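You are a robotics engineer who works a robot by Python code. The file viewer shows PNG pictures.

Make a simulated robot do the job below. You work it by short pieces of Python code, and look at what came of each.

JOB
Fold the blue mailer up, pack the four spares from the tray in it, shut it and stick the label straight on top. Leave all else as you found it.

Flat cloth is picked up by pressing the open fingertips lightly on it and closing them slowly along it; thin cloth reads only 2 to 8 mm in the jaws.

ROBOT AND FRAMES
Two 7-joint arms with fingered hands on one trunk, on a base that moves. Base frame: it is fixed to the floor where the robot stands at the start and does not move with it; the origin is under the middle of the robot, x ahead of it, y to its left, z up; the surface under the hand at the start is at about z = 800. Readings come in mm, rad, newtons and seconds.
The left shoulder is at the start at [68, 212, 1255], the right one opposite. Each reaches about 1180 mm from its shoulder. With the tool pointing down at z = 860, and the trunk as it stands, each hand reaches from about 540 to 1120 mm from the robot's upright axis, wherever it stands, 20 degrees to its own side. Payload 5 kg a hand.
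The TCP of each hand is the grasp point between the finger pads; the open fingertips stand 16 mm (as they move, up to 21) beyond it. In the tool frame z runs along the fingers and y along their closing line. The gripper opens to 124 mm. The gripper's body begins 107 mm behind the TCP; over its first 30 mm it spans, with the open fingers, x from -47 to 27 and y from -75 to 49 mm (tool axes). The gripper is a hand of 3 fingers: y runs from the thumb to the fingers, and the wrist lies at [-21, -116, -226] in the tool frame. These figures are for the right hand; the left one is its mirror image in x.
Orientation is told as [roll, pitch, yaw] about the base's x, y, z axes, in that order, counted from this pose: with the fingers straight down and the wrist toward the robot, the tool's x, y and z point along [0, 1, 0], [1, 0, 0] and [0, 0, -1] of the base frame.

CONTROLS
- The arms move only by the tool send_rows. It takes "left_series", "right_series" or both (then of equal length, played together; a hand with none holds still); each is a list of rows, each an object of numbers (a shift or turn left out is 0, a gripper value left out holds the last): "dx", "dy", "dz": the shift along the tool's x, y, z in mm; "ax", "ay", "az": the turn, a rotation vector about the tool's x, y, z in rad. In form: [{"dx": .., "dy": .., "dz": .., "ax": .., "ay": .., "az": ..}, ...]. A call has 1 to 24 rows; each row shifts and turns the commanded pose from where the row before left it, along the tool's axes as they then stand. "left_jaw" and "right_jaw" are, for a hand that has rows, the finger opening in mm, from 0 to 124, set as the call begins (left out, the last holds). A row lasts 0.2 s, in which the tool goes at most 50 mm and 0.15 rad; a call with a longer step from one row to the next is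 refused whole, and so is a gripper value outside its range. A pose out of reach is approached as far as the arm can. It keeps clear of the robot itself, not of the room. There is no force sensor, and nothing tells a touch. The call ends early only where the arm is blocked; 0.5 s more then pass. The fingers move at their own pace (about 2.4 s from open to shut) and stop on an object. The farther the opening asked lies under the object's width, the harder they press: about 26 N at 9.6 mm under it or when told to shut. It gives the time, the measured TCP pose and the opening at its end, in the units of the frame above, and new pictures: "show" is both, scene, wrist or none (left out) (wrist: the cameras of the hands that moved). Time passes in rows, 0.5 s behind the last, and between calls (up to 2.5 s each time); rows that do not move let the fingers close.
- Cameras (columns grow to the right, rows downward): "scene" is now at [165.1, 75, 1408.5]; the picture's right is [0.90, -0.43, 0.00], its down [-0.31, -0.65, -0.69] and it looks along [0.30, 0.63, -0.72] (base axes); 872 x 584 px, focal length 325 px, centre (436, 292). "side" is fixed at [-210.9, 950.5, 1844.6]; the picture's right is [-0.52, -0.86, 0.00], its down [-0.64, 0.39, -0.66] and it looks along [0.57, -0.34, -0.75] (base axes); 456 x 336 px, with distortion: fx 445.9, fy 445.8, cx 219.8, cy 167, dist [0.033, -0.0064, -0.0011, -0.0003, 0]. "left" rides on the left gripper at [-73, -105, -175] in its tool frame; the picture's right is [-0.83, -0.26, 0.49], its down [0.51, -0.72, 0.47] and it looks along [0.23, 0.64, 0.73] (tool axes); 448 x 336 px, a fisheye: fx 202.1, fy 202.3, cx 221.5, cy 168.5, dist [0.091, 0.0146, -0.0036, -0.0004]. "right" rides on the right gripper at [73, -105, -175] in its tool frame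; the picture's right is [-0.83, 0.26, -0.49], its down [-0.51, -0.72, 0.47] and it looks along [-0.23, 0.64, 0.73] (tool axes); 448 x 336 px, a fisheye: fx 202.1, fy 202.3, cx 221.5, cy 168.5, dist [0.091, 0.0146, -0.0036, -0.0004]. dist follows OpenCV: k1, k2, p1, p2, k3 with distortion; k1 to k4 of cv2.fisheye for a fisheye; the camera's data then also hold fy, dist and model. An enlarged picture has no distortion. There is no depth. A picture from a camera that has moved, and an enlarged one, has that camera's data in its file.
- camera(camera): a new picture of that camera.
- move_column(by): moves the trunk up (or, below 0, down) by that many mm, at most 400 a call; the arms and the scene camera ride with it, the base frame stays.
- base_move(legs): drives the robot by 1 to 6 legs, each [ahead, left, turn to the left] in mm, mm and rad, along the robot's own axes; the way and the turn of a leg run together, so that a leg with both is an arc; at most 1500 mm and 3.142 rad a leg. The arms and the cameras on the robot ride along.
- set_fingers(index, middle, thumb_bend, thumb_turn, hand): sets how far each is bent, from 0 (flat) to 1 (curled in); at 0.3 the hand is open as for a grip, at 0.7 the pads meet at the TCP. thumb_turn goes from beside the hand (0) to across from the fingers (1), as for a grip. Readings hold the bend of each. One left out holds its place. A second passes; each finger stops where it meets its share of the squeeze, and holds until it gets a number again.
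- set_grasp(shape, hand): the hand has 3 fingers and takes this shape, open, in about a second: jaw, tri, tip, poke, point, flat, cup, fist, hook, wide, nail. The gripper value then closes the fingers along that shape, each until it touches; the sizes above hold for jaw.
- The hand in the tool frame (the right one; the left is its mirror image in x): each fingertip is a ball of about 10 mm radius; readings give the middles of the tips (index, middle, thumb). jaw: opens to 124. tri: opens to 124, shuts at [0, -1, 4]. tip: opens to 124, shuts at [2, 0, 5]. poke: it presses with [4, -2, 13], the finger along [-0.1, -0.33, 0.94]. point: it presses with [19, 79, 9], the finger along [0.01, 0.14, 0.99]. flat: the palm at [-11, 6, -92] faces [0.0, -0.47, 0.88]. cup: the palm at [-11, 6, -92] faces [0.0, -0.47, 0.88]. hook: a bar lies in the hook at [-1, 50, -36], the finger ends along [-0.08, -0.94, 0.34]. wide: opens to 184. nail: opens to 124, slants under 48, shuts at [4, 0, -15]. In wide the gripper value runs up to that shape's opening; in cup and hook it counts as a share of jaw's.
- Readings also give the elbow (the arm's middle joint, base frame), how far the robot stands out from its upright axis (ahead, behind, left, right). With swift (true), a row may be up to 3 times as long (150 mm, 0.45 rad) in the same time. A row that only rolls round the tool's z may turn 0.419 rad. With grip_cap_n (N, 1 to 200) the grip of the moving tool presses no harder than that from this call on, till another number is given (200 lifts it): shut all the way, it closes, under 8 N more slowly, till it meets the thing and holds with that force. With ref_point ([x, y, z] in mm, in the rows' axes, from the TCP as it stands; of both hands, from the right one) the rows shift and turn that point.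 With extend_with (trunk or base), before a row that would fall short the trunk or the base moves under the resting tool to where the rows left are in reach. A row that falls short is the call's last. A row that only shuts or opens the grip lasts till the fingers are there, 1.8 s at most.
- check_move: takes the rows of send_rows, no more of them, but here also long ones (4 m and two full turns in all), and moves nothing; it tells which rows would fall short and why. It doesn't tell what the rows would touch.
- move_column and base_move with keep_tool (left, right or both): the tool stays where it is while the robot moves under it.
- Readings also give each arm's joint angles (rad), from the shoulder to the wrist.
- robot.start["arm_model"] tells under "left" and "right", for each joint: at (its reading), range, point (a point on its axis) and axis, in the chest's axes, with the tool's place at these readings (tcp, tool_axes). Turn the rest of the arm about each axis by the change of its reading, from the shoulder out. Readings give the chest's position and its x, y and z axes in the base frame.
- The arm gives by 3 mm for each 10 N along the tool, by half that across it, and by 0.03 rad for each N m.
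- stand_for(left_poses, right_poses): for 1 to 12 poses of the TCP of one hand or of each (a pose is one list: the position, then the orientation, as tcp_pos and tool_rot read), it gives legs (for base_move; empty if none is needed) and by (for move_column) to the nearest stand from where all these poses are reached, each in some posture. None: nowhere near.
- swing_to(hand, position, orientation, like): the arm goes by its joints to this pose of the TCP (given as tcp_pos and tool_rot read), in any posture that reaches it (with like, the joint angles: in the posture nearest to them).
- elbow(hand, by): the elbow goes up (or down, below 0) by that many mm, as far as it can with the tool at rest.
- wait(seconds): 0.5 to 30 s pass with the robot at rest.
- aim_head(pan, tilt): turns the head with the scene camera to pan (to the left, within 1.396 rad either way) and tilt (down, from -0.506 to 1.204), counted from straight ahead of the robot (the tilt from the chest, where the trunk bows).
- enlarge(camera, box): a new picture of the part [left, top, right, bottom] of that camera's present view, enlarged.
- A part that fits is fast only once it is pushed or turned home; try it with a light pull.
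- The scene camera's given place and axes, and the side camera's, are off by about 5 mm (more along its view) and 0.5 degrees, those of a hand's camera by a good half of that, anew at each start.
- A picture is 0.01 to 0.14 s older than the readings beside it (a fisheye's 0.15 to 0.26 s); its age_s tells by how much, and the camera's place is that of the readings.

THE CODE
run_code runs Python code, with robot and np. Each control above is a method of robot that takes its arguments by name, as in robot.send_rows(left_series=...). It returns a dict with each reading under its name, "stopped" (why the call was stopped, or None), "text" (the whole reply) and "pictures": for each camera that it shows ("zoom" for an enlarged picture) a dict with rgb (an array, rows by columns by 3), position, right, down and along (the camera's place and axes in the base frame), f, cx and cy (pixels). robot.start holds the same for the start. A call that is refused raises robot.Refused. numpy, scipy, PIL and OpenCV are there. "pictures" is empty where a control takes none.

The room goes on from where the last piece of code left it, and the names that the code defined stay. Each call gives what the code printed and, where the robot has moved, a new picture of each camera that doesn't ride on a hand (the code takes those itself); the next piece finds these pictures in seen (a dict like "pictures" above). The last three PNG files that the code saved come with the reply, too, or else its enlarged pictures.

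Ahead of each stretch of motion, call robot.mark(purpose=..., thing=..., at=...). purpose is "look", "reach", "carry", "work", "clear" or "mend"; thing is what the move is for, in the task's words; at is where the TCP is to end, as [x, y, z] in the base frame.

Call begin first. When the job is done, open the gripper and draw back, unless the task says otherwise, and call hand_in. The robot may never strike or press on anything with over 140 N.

Request:
begin()

```text
The code runs in /workdir/runs/start0.
t: 0.0
left_tcp_pos: [367.6, 476.1, 927.7]
left_tool_rot: [-0.003, 0.002, -0.002]
left_finger_gap: 123.6
left_shape: jaw
left_bend: [0.3, 0.3, 0.3, 0.97]
left_fingertips: [[-8.8, 70.3, 4.2], [15.9, 70.2, 4.7], [-0.3, -72.8, 2.1]]
left_joint angles: [-0.328, 0.71, 0.899, 2.51, 1.031, -1.337, 0.182]
left_elbow: [-157.8, 544.8, 993.3]
right_tcp_pos: [594.4, 90.0, 926.3]
right_tool_rot: [0.0, 0.0, -0.001]
right_finger_gap: 123.5
right_shape: jaw
right_bend: [0.3, 0.3, 0.3, 0.97]
right_fingertips: [[8.7, 71.1, 4.4], [-15.5, 71.9, 4.4], [-0.2, -72.0, 1.9]]
right_joint angles: [0.913, 0.01, -0.721, 2.136, -0.124, -1.99, 0.663]
right_elbow: [303.3, -192.6, 836.3]
trunk travel left (down, up): [-448.0, 115.0]
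robot x, y, heading: [-4.9, 0.5, -0.001]
stands out: [690.0, 260.0, 637.0, 292.0]
chest position: [51.2, -0.6, 1263.4]
chest axes: [[0.8998, 0.0, -0.4362], [0.0, 1.0, 0.0], [0.4362, 0.0, 0.8998]]
head pan, tilt: [1.129, 0.803]
at 0 s; pictures: scene, side
```

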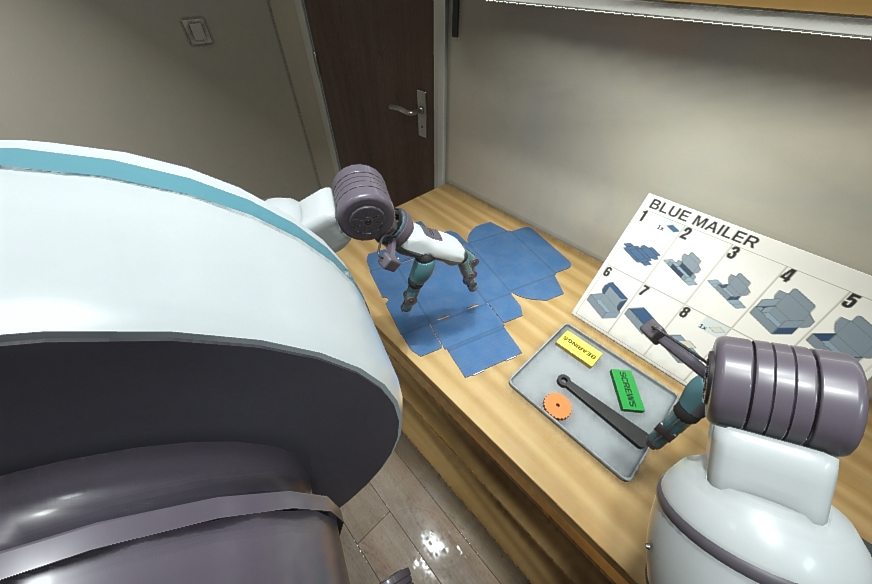

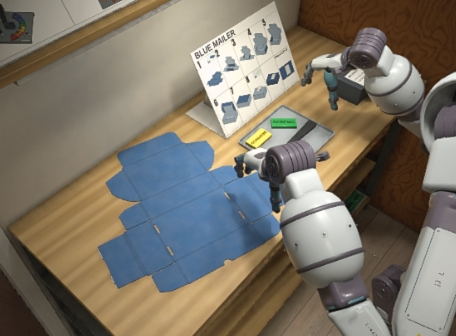

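```python
print(robot.start.keys())
print(robot.start['text'])
print(robot.start['arm_model'])
from PIL import Image
def save(p,name):
    Image.fromarray(np.asarray(p['rgb']).astype(np.uint8)).save(name)
r=robot.enlarge(camera='scene',box=[570,180,872,390]); save(r['pictures']['zoom'],'a.png'); print(r['pictures']['zoom']['rgb'].shape)
r=robot.enlarge(camera='side',box=[180,0,320,140]); save(r['pictures']['zoom'],'b.png')
r=robot.enlarge(camera='side',box=[80,110,300,310]); save(r['pictures']['zoom'],'c.png')
print({k:v for k,v in r['pictures']['zoom'].items() if k!='rgb'})
```

```text
dict_keys(['stopped', 'text', 't', 'left_tcp_pos', 'left_tool_rot', 'left_finger_gap', 'left_shape', 'left_bend', 'left_fingertips', 'left_joint angles', 'left_elbow', 'right_tcp_pos', 'right_tool_rot', 'right_finger_gap', 'right_shape', 'right_bend', 'right_fingertips', 'right_joint angles', 'right_elbow', 'trunk travel left (down, up)', 'robot x, y, heading', 'stands out', 'chest position', 'chest axes', 'head pan, tilt', 'pictures', 'arm_model'])
t: 0.0
left_tcp_pos: [367.6, 476.1, 927.7]
left_tool_rot: [-0.003, 0.002, -0.002]
left_finger_gap: 123.6
left_shape: jaw
left_bend: [0.3, 0.3, 0.3, 0.97]
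left_fingertips: [[-8.8, 70.3, 4.2], [15.9, 70.2, 4.7], [-0.3, -72.8, 2.1]]
left_joint angles: [-0.328, 0.71, 0.899, 2.51, 1.031, -1.337, 0.182]
left_elbow: [-157.8, 544.8, 993.3]
right_tcp_pos: [594.4, 90.0, 926.3]
right_tool_rot: [0.0, 0.0, -0.001]
right_finger_gap: 123.5
right_shape: jaw
right_bend: [0.3, 0.3, 0.3, 0.97]
right_fingertips: [[8.7, 71.1, 4.4], [-15.5, 71.9, 4.4], [-0.2, -72.0, 1.9]]
right_joint angles: [0.913, 0.01, -0.721, 2.136, -0.124, -1.99, 0.663]
right_elbow: [303.3, -192.6, 836.3]
trunk travel left (down, up): [-448.0, 115.0]
robot x, y, heading: [-4.9, 0.5, -0.001]
stands out: [690.0, 260.0, 637.0, 292.0]
chest position: [51.2, -0.6, 1263.4]
chest axes: [[0.8998, 0.0, -0.4362], [0.0, 1.0, 0.0], [0.4362, 0.0, 0.8998]]
head pan, tilt: [1.129, 0.803]
{'left': {'at': [-0.32865, 0.71087, 0.89972, 2.50996, 1.03219, -1.33779, 0.18169], 'range': [[-1.15192, 2.96706], [-0.40143, 2.56563], [-2.56563, 2.56563], [0.03491, 2.51327], [-2.86234, 2.86234], [-2.00713, 2.00713], [-3.00197, 3.00197]], 'point': [[20.0, 128.0, 0.0], [20.0, 211.7, 0.0], [-15.1, 305.4, -102.9], [-70.0, 545.2, -333.0], [37.4, 551.3, -234.6], [230.3, 498.4, -10.6], [279.2, 498.2, -35.7]], 'axis': [[0.0, -1.0, 0.0], [0.9465, 0.0, -0.3228], [0.2446, -0.6525, 0.7172], [0.6102, -0.4712, -0.6368], [-0.6423, 0.1762, -0.7459], [-0.0851, -0.9836, -0.1591], [-0.8895, 0.003, 0.457]], 'slides': [False, False, False, False, False, False, False], 'tcp': [432.7, 476.3, -163.2], 'tool_axes': [[0.0026, 1.0, -0.0016], [0.9003, -0.0016, 0.4353], [0.4353, -0.0025, -0.9003]]}, 'right': {'at': [0.91333, 0.00977, -0.72082, 2.13611, -0.12479, -1.9888, 0.66305], 'range': [[-1.15192, 2.96706], [-0.40143, 2.56563], [-2.56563, 2.56563], [0.03491, 2.51327], [-2.86234, 2.86234], [-2.00713, 2.00713], [-3.00197, 3.00197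]], 'point': [[20.0, -127.9, 0.0], [20.0, -211.7, 0.0], [133.6, -213.1, -87.7], [415.3, -192.7, -271.2], [443.7, -100.8, -161.6], [434.1, 68.1, 86.5], [483.0, 68.1, 61.4]], 'axis': [[0.0, -1.0, 0.0], [-0.6112, 0.0, -0.7915], [0.7915, -0.0098, -0.6111], [0.3976, -0.7512, 0.5269], [-0.032, 0.5626, 0.8261], [0.2804, -0.7883, 0.5477], [0.8897, -0.0007, -0.4566]], 'slides': [False, False, False, False, False, False, False], 'tcp': [636.6, 89.3, -66.0], 'tool_axes': [[0.0008, 1.0, 0.0], [0.9001, -0.0007, 0.4358], [0.4358, -0.0004, -0.9001]]}}
(584, 872, 3)
{'position': array([-210.9,  950.5, 1844.6]), 'right': array([-0.515 , -0.8572,  0.    ]), 'down': array([-0.6421,  0.3857, -0.6625]), 'along': array([ 0.5679, -0.3412, -0.749 ]), 'f': 746.1, 'cx': 277.4, 'cy': 95.1, 'age_s': 0.105}
at 0 s; pictures: a.png, b.png, c.png
```

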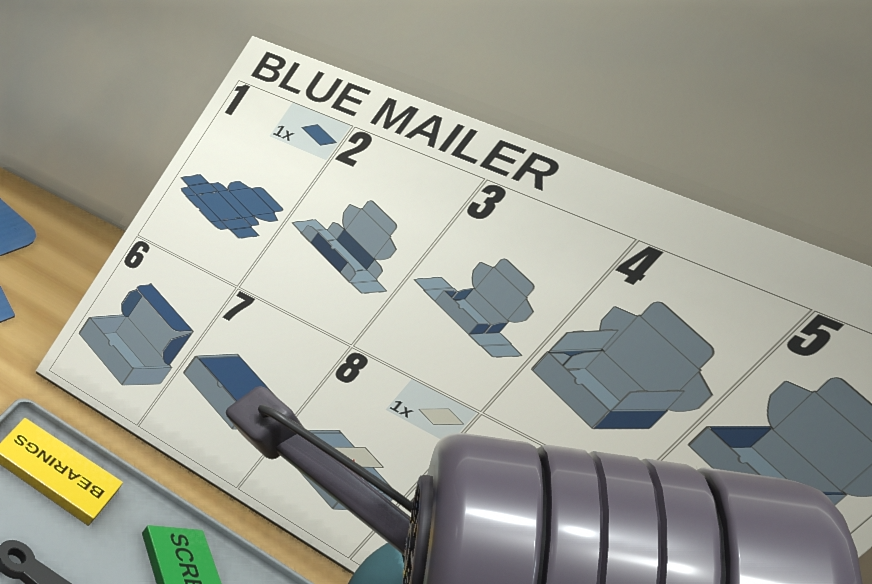

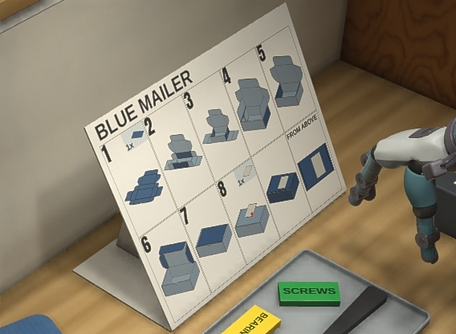

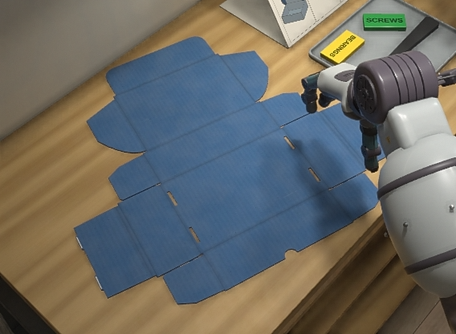

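```python
r=robot.enlarge(camera='scene',box=[610,205,760,305]); save(r['pictures']['zoom'],'a.png')
r=robot.enlarge(camera='scene',box=[727,265,872,362]); save(r['pictures']['zoom'],'b.png')
r=robot.enlarge(camera='scene',box=[580,265,725,362]); save(r['pictures']['zoom'],'c.png')
```

```text
at 0 s; pictures: a.png, b.png, c.png
```

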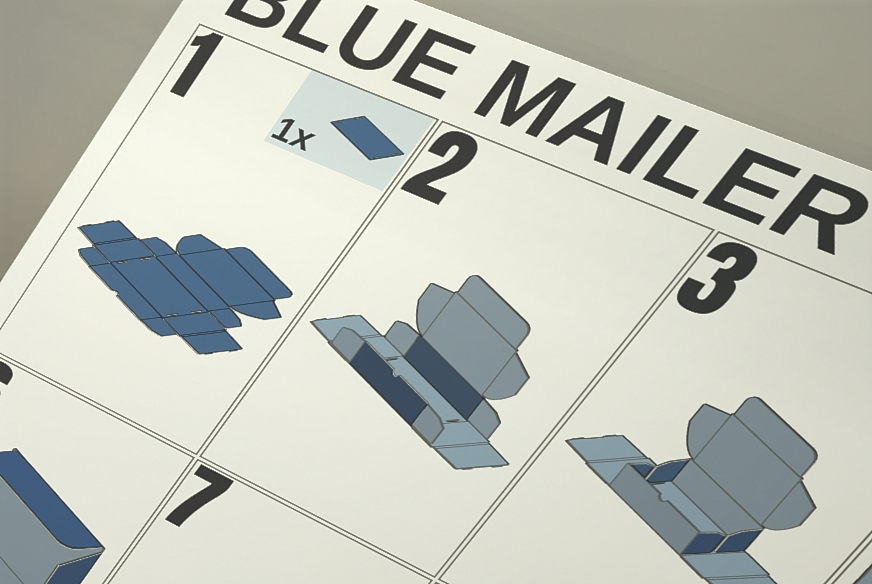

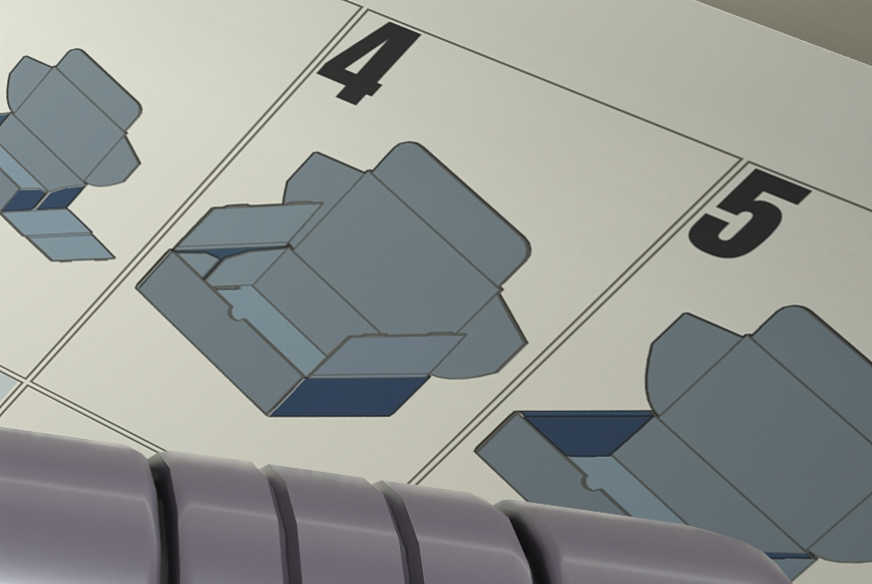

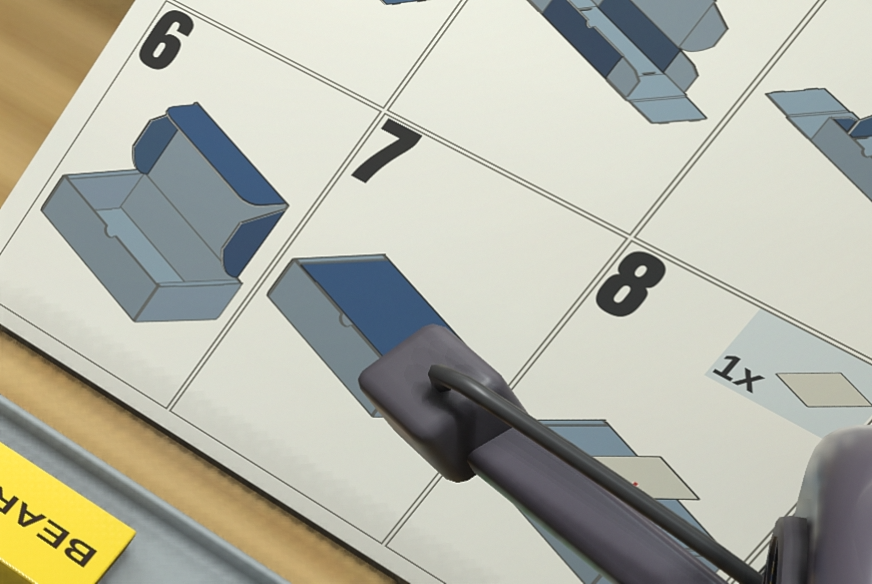

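```python
def z(cam,box,name,scale=1):
    r=robot.enlarge(camera=cam,box=box); p=r['pictures']['zoom']
    im=Image.fromarray(np.asarray(p['rgb']).astype(np.uint8))
    if scale!=1: im=im.resize((int(im.width*scale),int(im.height*scale)),Image.LANCZOS)
    im.save(name); return p
z('side',[190,15,266,71],'a.png',2)
z('side',[228,45,304,101],'b.png',2)
z('side',[280,40,400,170],'c.png',2)
```

```text
at 0 s; pictures: a.png, b.png, c.png
```

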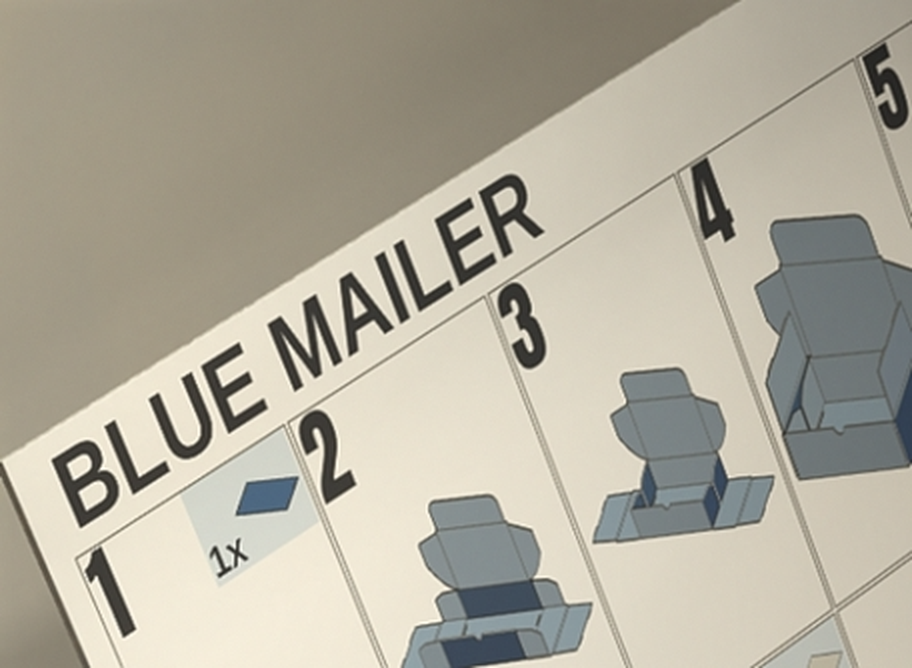

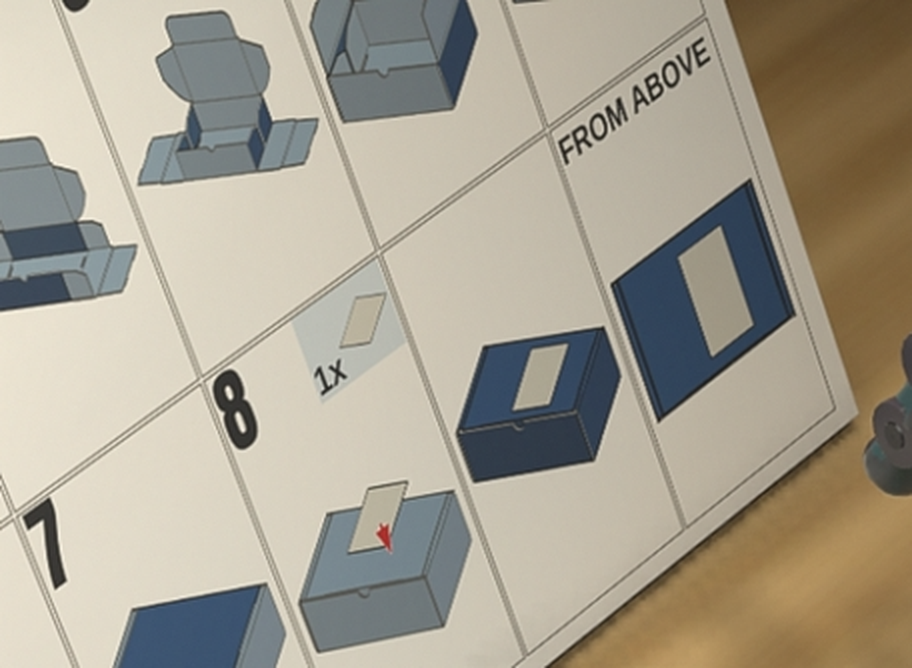

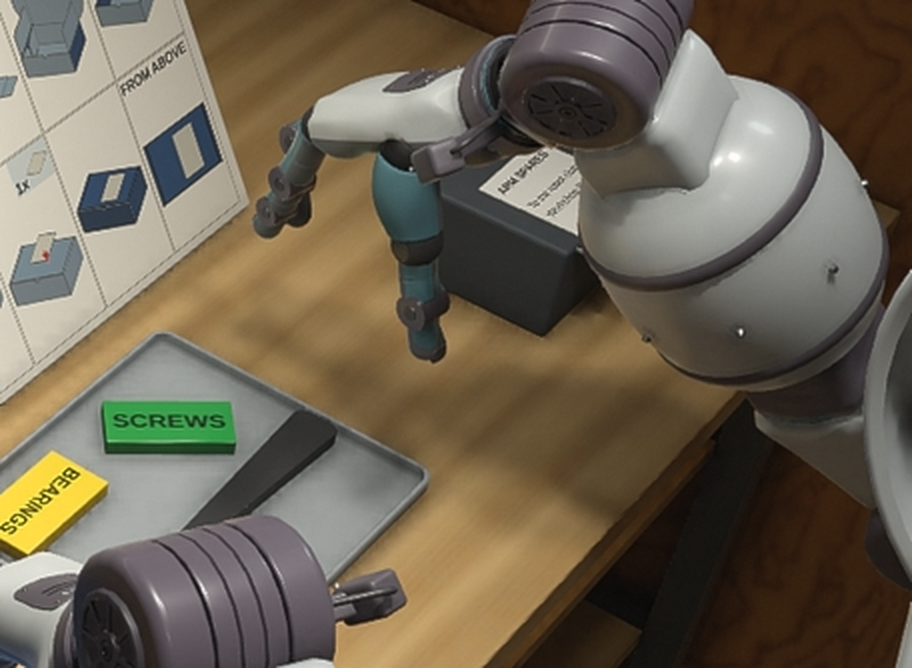

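```python
import cv2
from PIL import ImageDraw
from scipy.spatial.transform import Rotation as Rot
def proj(p,P):
    P=np.asarray(P,float); d=P-np.asarray(p['position'])
    x=d@np.asarray(p['right']); y=d@np.asarray(p['down']); zz=d@np.asarray(p['along'])
    fx=p['f']; fy=p.get('fy',fx)
    a=x/zz; b=y/zz
    if 'dist' in p and p['dist'] is not None:
        k=p['dist']
        if len(k)==4:
            r=np.sqrt(x*x+y*y)+1e-9; th=np.arctan2(r,zz)
            td=th*(1+k[0]*th**2+k[1]*th**4+k[2]*th**6+k[3]*th**8)
            a=x/r*td; b=y/r*td
        else:
            r2=a*a+b*b; s=1+k[0]*r2+k[1]*r2**2+k[4]*r2**3
            a,b=a*s+2*k[2]*a*b+k[3]*(r2+2*a*a), b*s+k[2]*(r2+2*b*b)+2*k[3]*a*b
    return np.stack([p['cx']+fx*a,p['cy']+fy*b],-1)
def ray(p,u,v):
    fx=p['f']; fy=p.get('fy',fx)
    a=(u-p['cx'])/fx; b=(v-p['cy'])/fy; c=1
    if 'dist' in p and p['dist'] is not None:
        k=np.array(p['dist'],float)
        if len(k)==4:
            td=np.hypot(a,b); th=td
            for _ in range(30): th=td/(1+k[0]*th**2+k[1]*th**4+k[2]*th**6+k[3]*th**8)
            a,b,c=a/td*np.sin(th),b/td*np.sin(th),np.cos(th)
        else:
            a,b=cv2.undistortPoints(np.array([[[a,b]]],float),np.eye(3),k)[0,0]
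    d=a*np.asarray(p['right'])+b*np.asarray(p['down'])+c*np.asarray(p['along'])
    return np.asarray(p['position'],float),d/np.linalg.norm(d)
def bp(p,u,v,zz=800):
    o,d=ray(p,u,v); return o+d*(zz-o[2])/d[2]
def tri(*rs):
    A=np.zeros((3,3)); b=np.zeros(3)
    for o,d in rs:
        M=np.eye(3)-np.outer(d,d); A+=M; b+=M@o
    X=np.linalg.solve(A,b)
    return X,[float(np.linalg.norm(np.cross(X-o,d))) for o,d in rs]
def ortho(p,xr,yr,zz=800,s=1.5,name=None,grid=50):
    # picture: up = +x, left = +y
    H=int((xr[1]-xr[0])*s); W=int((yr[1]-yr[0])*s)
    jj,ii=np.meshgrid(np.arange(W),np.arange(H))
    P=np.stack([xr[1]-ii/s,yr[1]-jj/s,np.full(ii.shape,zz,float)],-1)
    uv=proj(p,P).astype(np.float32)
    im=cv2.remap(np.asarray(p['rgb']).astype(np.uint8),uv[...,0],uv[...,1],cv2.INTER_CUBIC)
    I=Image.fromarray(im); D=ImageDraw.Draw(I)
    if grid:
        for x in range(int(np.ceil(xr[0]/grid))*grid,int(xr[1]),grid):
            D.line([(0,(xr[1]-x)*s),(8,(xr[1]-x)*s)],fill=(255,0,0)); D.text((10,(xr[1]-x)*s-5),str(x),fill=(255,0,0))
            for y in range(int(np.ceil(yr[0]/grid))*grid,int(yr[1]),grid):
                D.ellipse([(yr[1]-y)*s-1,(xr[1]-x)*s-1,(yr[1]-y)*s+1,(xr[1]-x)*s+1],fill=(255,0,0))
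        for y in range(int(np.ceil(yr[0]/grid))*grid,int(yr[1]),grid):
            D.line([((yr[1]-y)*s,0),((yr[1]-y)*s,8)],fill=(255,0,0)); D.text(((yr[1]-y)*s-8,10),str(y),fill=(255,0,0))
    if name: I.save(name)
    return im
pS=z('side',[85,120,295,300],'t.png')
pH=z('scene',[350,200,610,385],'a.png')
ortho(pS,(250,850),(330,1000),800,1.5,'b.png')
ortho(pH,(250,850),(330,1000),800,1.5,'c.png');
```

```text
at 0 s; pictures: a.png, b.png, c.png
```

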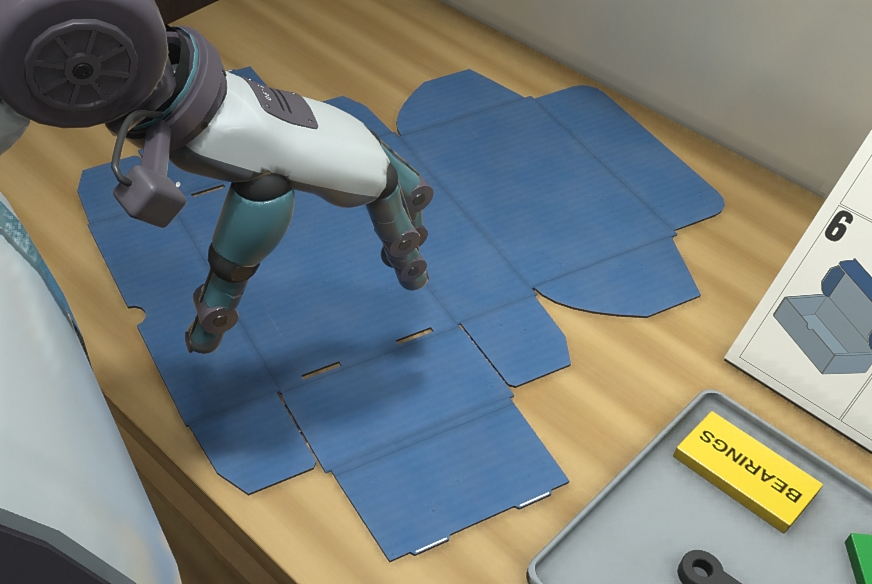

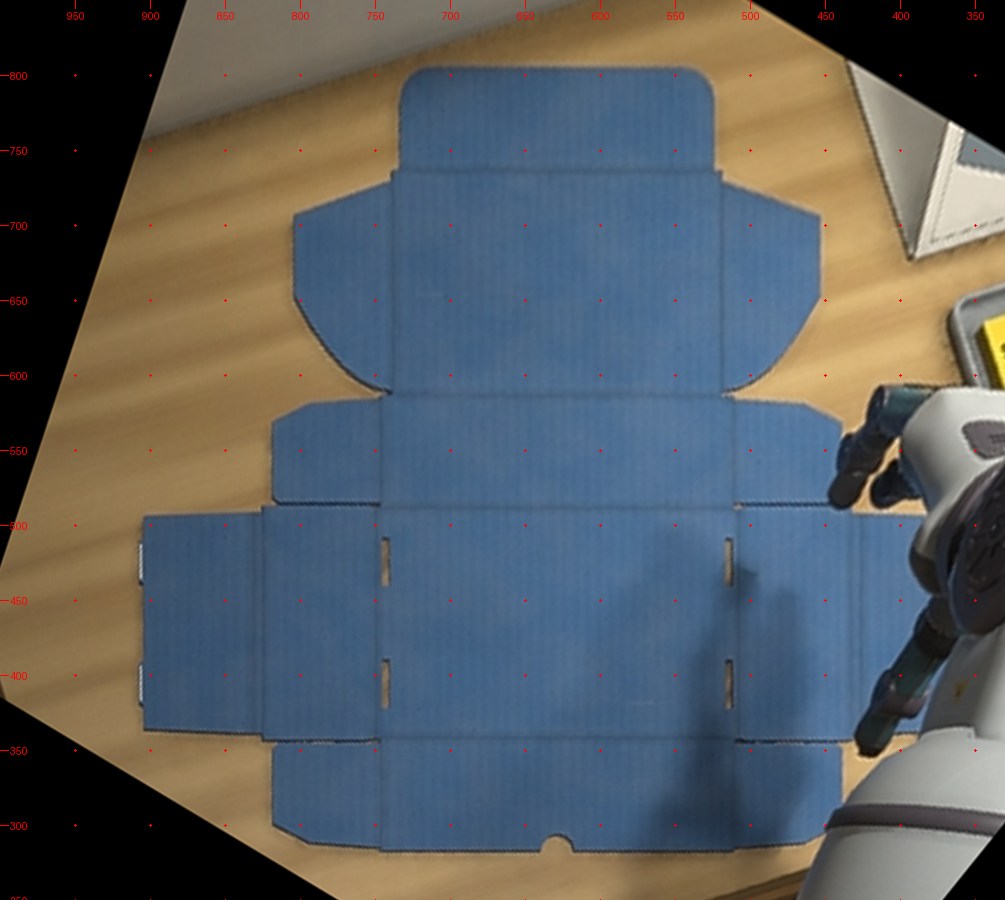

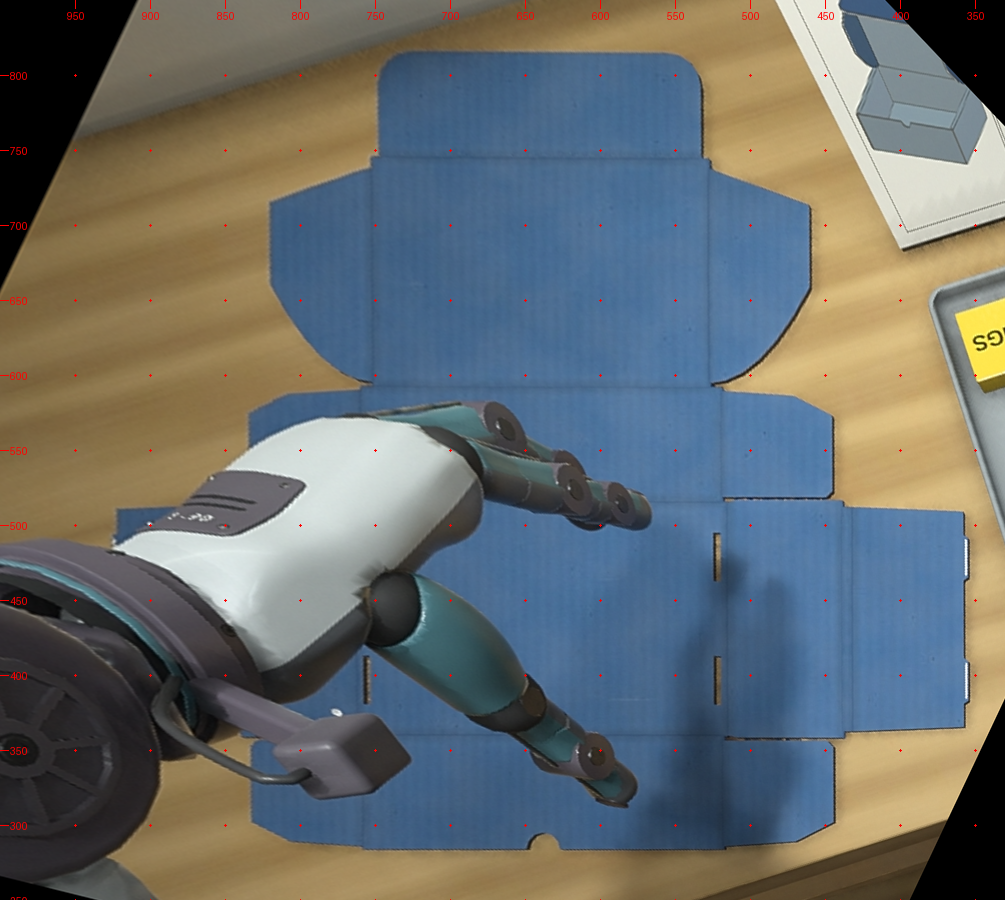

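```python
r=robot.camera(camera='left'); pL=r['pictures']['left']; print({k:v for k,v in pL.items() if k!='rgb'})
Image.fromarray(np.asarray(pL['rgb']).astype(np.uint8)).resize((896,672),Image.LANCZOS).save('a.png')
r=robot.camera(camera='right'); pR=r['pictures']['right']
Image.fromarray(np.asarray(pR['rgb']).astype(np.uint8)).resize((896,672),Image.LANCZOS).save('b.png')
z('scene',[385,240,505,320],'c.png');
```

```text
{'position': array([ 263.1,  403.3, 1104.6]), 'right': array([-0.2637, -0.8311, -0.4896]), 'down': array([-0.721 ,  0.507 , -0.4725]), 'along': array([ 0.6408,  0.2283, -0.7329]), 'f': 202.1, 'cx': 221.5, 'cy': 168.5, 'fy': 202.3, 'dist': array([ 0.091 ,  0.0146, -0.0036, -0.0004]), 'model': 'fisheye', 'age_s': 0.234}
at 0 s; pictures: a.png, b.png, c.png
```

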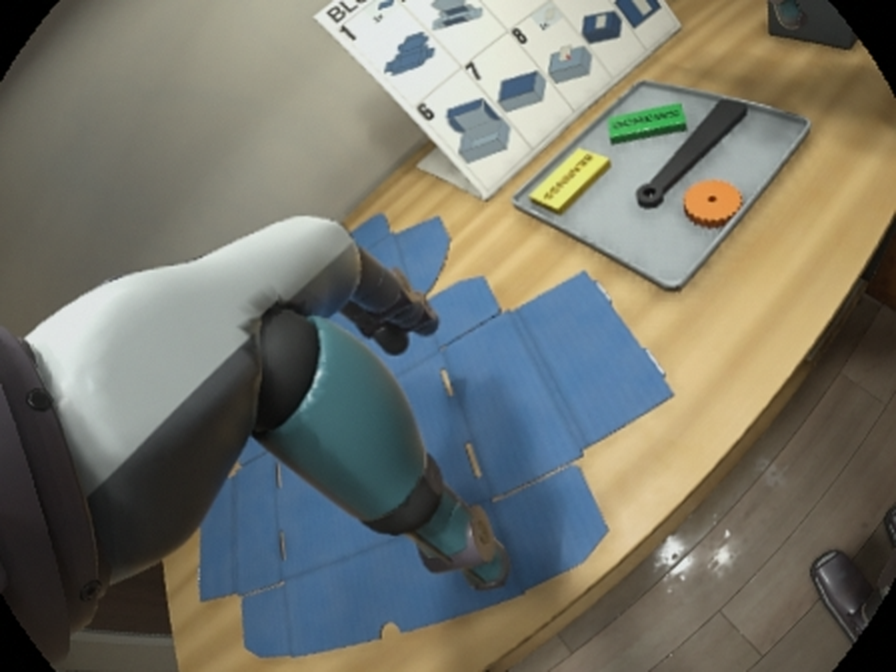

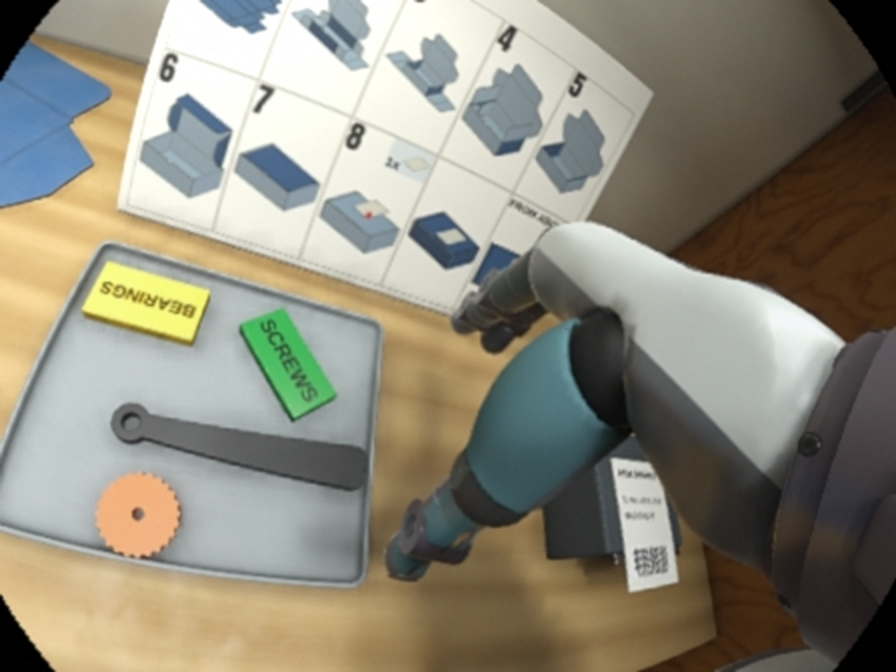

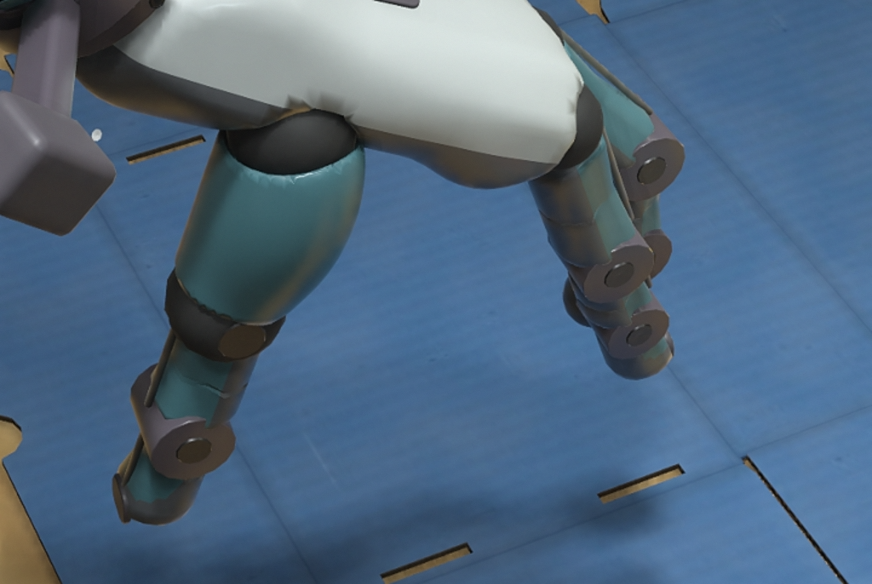

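```python
ortho(pL,(250,850),(330,1000),803,1.5,'a.png')
ortho(pR,(300,950),(-250,450),803,1.4,'b.png')
pSide=robot.camera(camera='side')['pictures']['side']
ortho(pSide,(100,1000),(-300,1200),800,0.7,'c.png',100);
```

```text
at 0 s; pictures: a.png, b.png, c.png
```

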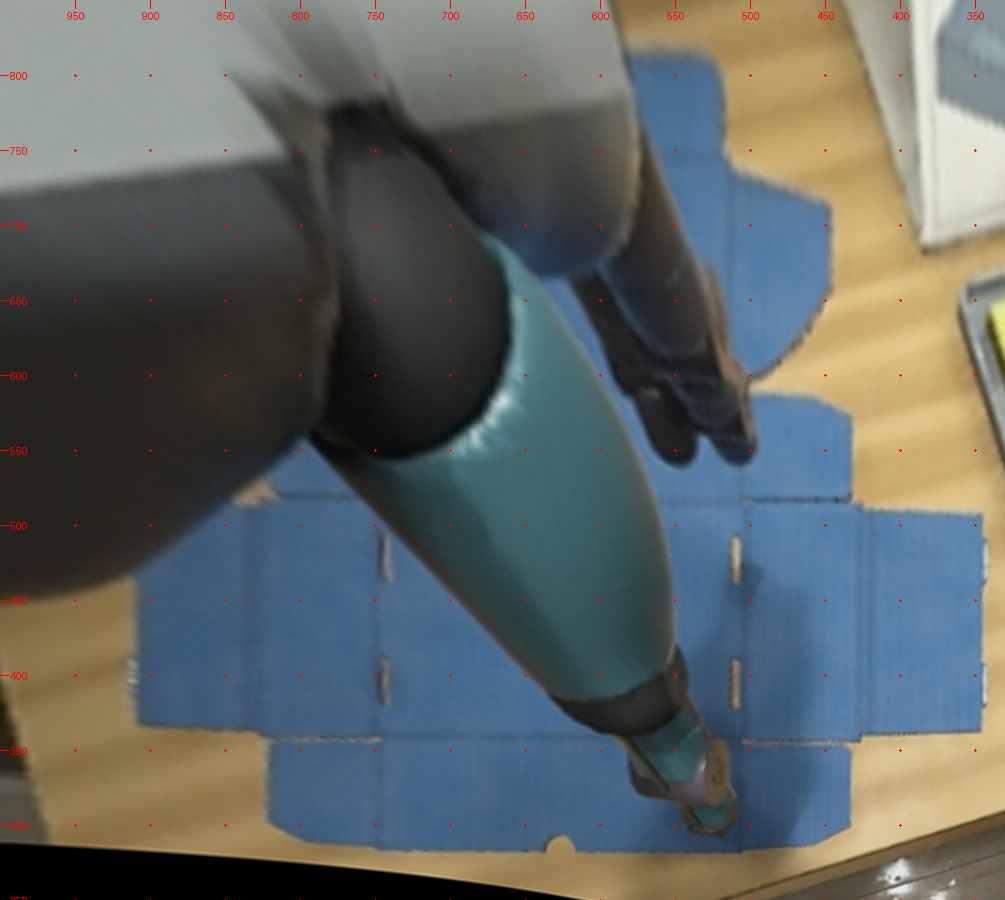

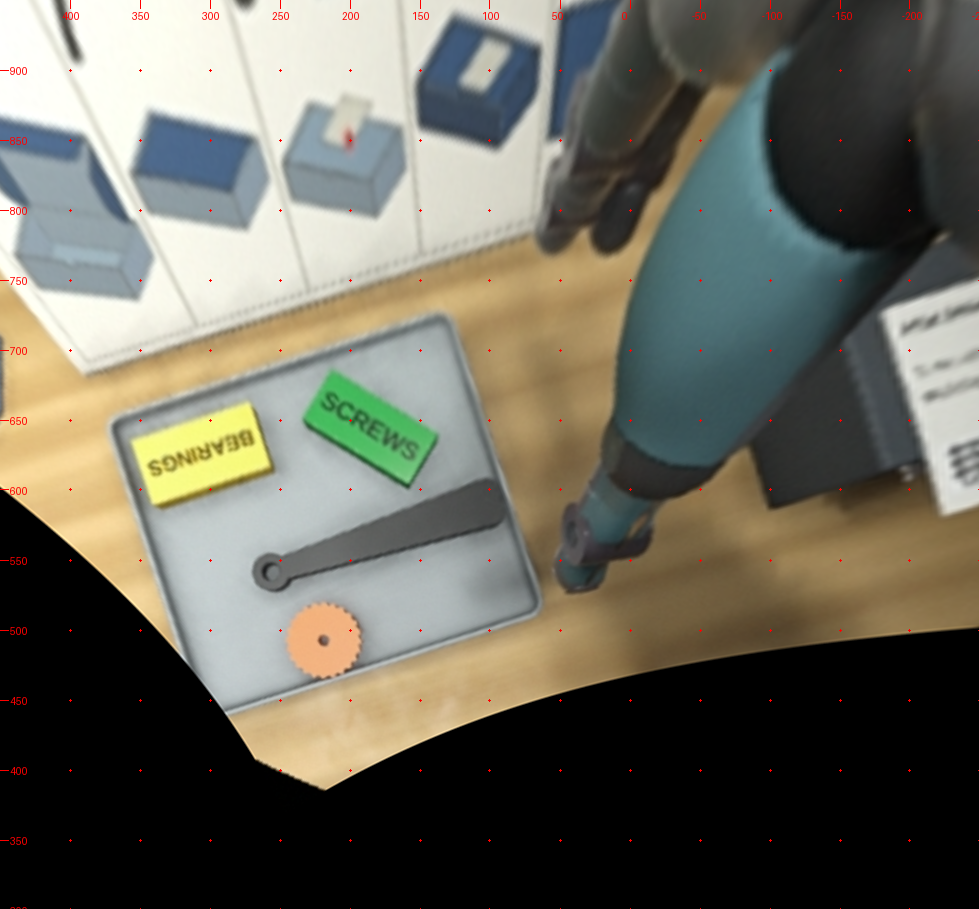

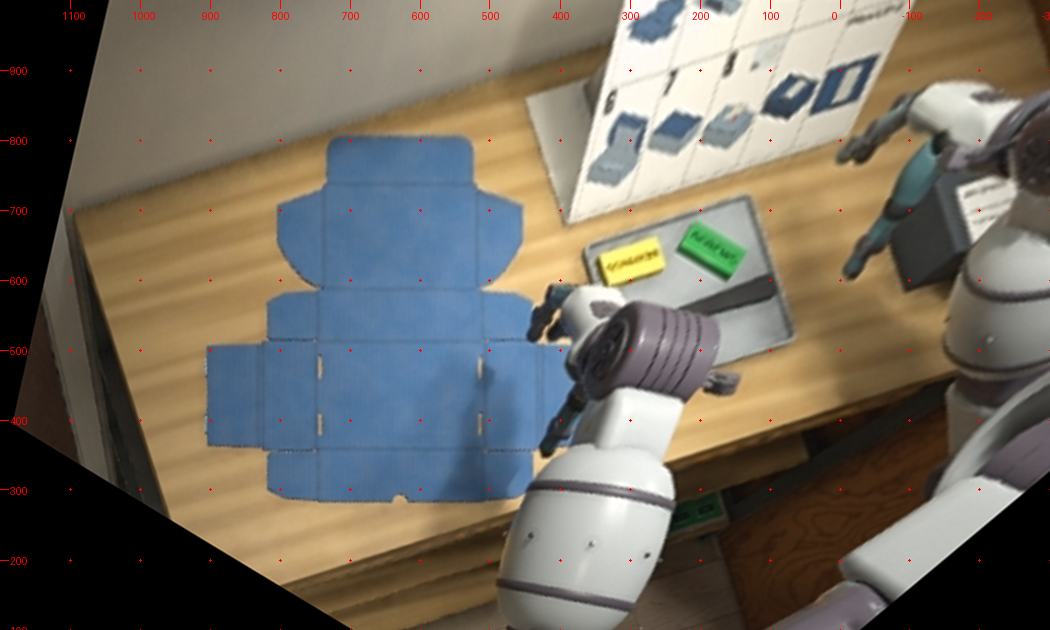

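```python
pH1=z('scene',[425,295,570,392],'a.png')
pH2=z('scene',[450,212,595,309],'b.png')
pL1=z('left',[200,120,350,300],'c.png',2)
```

```text
at 0 s; pictures: a.png, b.png, c.png
```

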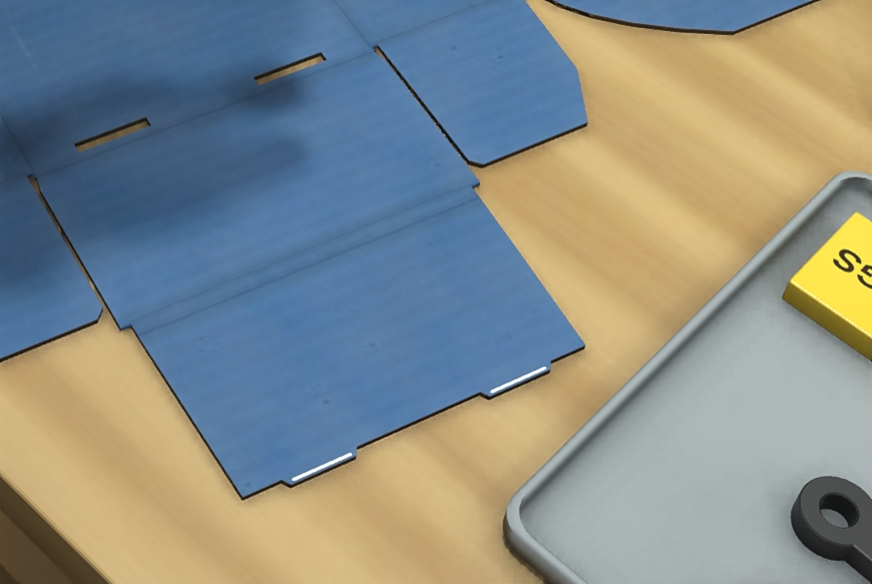

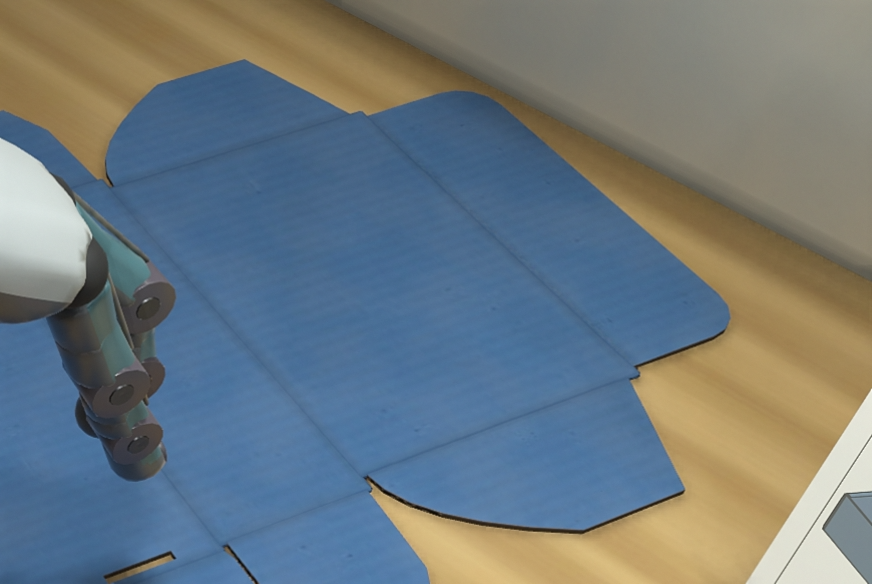

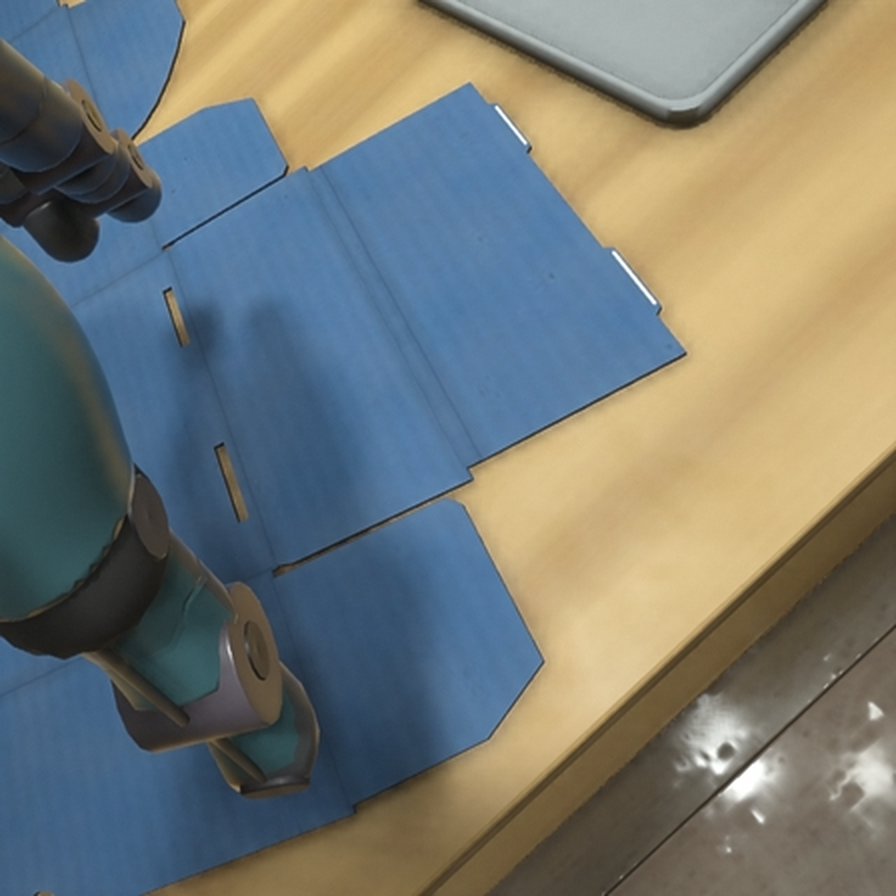

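```python
def zoom(cam,box):
    p=robot.enlarge(camera=cam,box=[int(b) for b in box])['pictures']['zoom']; return p
raw={'side':pSide,'scene':robot.camera(camera='scene')['pictures']['scene'],'left':pL,'right':pR}
def patch(cam,c,zz=803,half=20,s=6,w=None):
    u,v=proj(raw[cam],[c[0],c[1],zz])
    W,H={'side':(76,56),'scene':(146,98),'left':(76,56),'right':(76,56)}[cam]
    Wi,Hi=raw[cam]['rgb'].shape[1],raw[cam]['rgb'].shape[0]
    l=int(np.clip(u-W/2,0,Wi-W)); t=int(np.clip(v-H/2,0,Hi-H))
    p=zoom(cam,[l,t,l+W,t+H])
    return p,ortho(p,(c[0]-half,c[0]+half),(c[1]-half,c[1]+half),zz,s,None,0)
feats={'innerR_back':(508,347),'innerR_front':(363,347),'slotR1':(380,510),'slotR2':(492,510),'notch':(285,628),'earFR':(300,435),'dustR':(710,450),'slotL1':(380,745),'earFL':(300,820),'dustL':(708,808),'lidL':(738,741),'lidR':(738,516)}
PP={}
tiles=[]
for cam in ['side','scene','left']:
    row=[]
    for n,c in feats.items():
        p,im=patch(cam,c,half=25,s=4); PP[cam,n]=p
        im=im.copy(); cv2.drawMarker(im,(100,100),(255,0,0),cv2.MARKER_CROSS,8,1); row.append(im)
    tiles.append(row)
Image.fromarray(np.vstack([np.hstack(r[:6]) for r in tiles])).save('a.png')
Image.fromarray(np.vstack([np.hstack(r[6:]) for r in tiles])).save('b.png')
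```

```text
at 0 s; pictures: a.png, b.png
```

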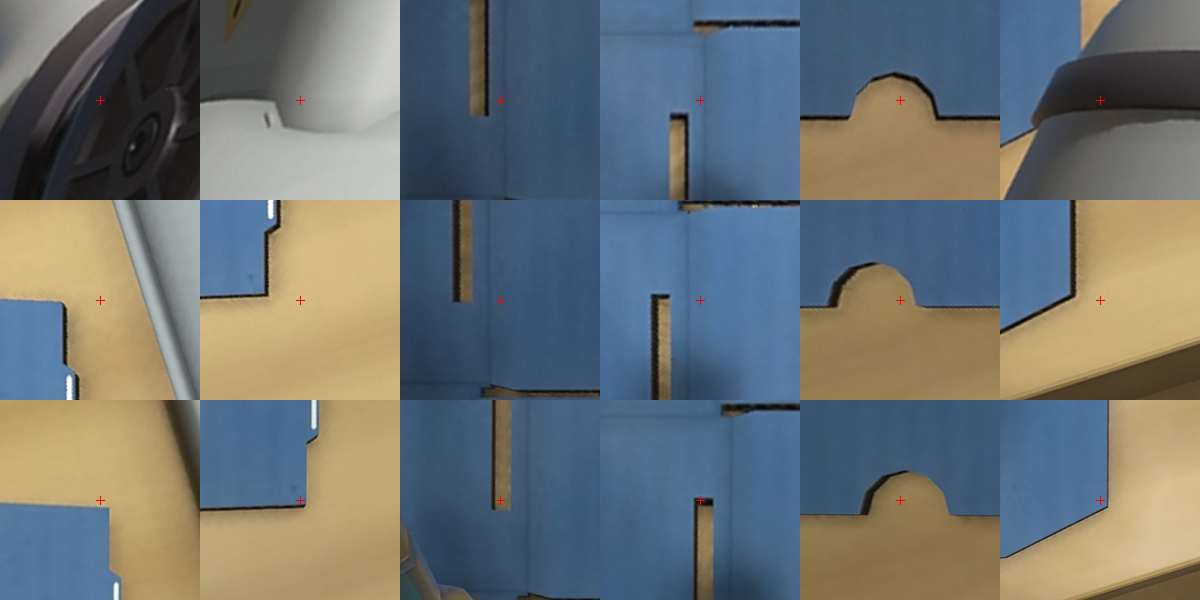

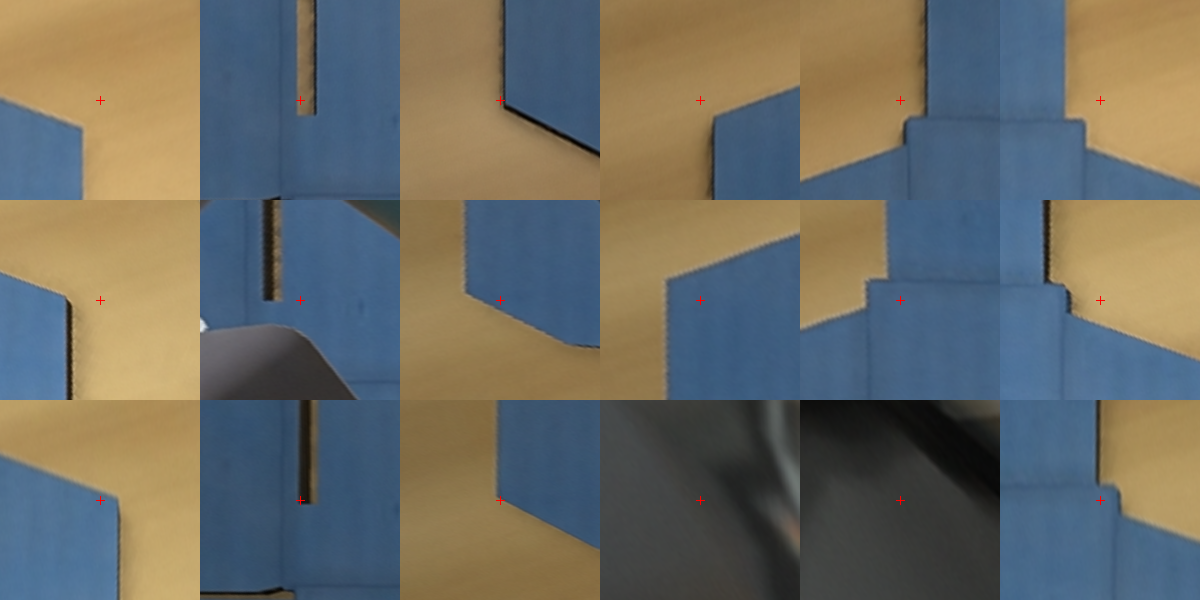

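```python
from scipy.optimize import least_squares
picks={'innerR_back':{'scene':(63,102),'left':(109,108)},'innerR_front':{'scene':(65,95),'left':(106,106)},
'slotR1':{'side':(80,116),'scene':(62,102),'left':(102,110)},'slotR2':{'side':(79,114),'scene':(61,95),'left':(104,98)},
'notch':{'side':(94,116),'scene':(73,106),'left':(105,115)},'earFR':{'scene':(71,95),'left':(108,107)},
'dustR':{'side':(82,129),'scene':(66,97),'left':(118,98)},'slotL1':{'side':(107,116),'scene':(73,101),'left':(109,103)},
'earFL':{'side':(105,104),'scene':(66,92),'left':(98,96)},'dustL':{'side':(115,117),'scene':(67,80)},'lidL':{'side':(107,119),'scene':(66,80)},
'lidR':{'side':(85,121),'scene':(64,84),'left':(117,86)}}
def camR(p): return np.stack([p['right'],p['down'],p['along']],1)
OBS=[]
def addobs(cam,rawp,n,P,w=1):
    o=np.array(rawp['position'],float); d=np.array(P,float)-o; d/=np.linalg.norm(d)
    OBS.append((cam,camR(rawp),o,d,n,w))
for n,dd in picks.items():
    for cam,(u,v) in dd.items():
        c=feats[n]; addobs(cam,raw[cam],n,[c[0]+(100-v)/4,c[1]+(100-u)/4,803])
cams=['side','scene','left','right']
def solve(OBS,zprior=(802.3,10),known={}):
    names=sorted({o[4] for o in OBS if o[4] not in known})
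    def unpack(x):
        C={c:x[6*i:6*i+6] for i,c in enumerate(cams)}; zt=x[24]
        F={n:np.array([x[25+2*i],x[26+2*i],zt]) for i,n in enumerate(names)}; F.update(known); return C,zt,F
    def res(x):
        C,zt,F=unpack(x); r=[]
        for cam,R,o,d,n,w in OBS:
            o2=o+R@C[cam][:3]; d2=R@Rot.from_rotvec(C[cam][3:]).apply(R.T@d)
            r+=list(np.cross(F[n]-o2,d2)/0.5*w)
        for c in cams:
            k=1 if c in('side','scene') else 0.55
            r+=list(C[c][:3]/(np.array([3,3,5])*k))+list(C[c][3:]/(0.005*k))
        r.append((zt-zprior[0])/zprior[1]); return np.array(r)
    x0=np.zeros(25+2*len(names)); x0[24]=803
    for i,n in enumerate(names):
        ob=[o for o in OBS if o[4]==n][0]; P=ob[2]+ob[3]*(803-ob[2][2])/ob[3][2]; x0[25+2*i:27+2*i]=P[:2]
    s=least_squares(res,x0,x_scale='jac'); C,zt,F=unpack(s.x)
    cov=np.linalg.inv(s.jac.T@s.jac)
    print('cost',s.cost,'z',zt,'+-',cov[24,24]**.5,'xy sd',cov[25,25]**.5,cov[26,26]**.5)
    for c in cams: print(c,C[c][:3].round(1),np.degrees(C[c][3:]).round(2))
    return C,zt,F
np.set_printoptions(suppress=True,precision=2,linewidth=160)
CAL,zt,F=solve(OBS)
for n in F: print(n,F[n].round(1))
```

```text
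cost 4.678066704351904 z 807.4712814580492 +- 2.8178914396406527 xy sd 3.742181830700951 2.7509861445416286
side [ 0.7 -2.   0.1] [0.14 0.26 0.07]
scene [-0.1 -0.  -2.1] [-0.46  0.12  0.21]
left [-0.   0.8  1.4] [-0.05 -0.02 -0.14]
right [-0. -0. -0.] [-0.  0. -0.]
dustL [703.3 796.1 807.5]
dustR [702.  446.2 807.5]
earFL [299.5 812.1 807.5]
earFR [297.9 432.9 807.5]
innerR_back [501.8 346.8 807.5]
innerR_front [360.1 347.2 807.5]
lidL [732.9 730.9 807.5]
lidR [732.3 511.2 807.5]
notch [280.9 622.8 807.5]
slotL1 [376.2 736.3 807.5]
slotR1 [375.4 508.2 807.5]
slotR2 [487.9 507.9 807.5]
at 0 s; pictures: none, as the robot has not moved
```

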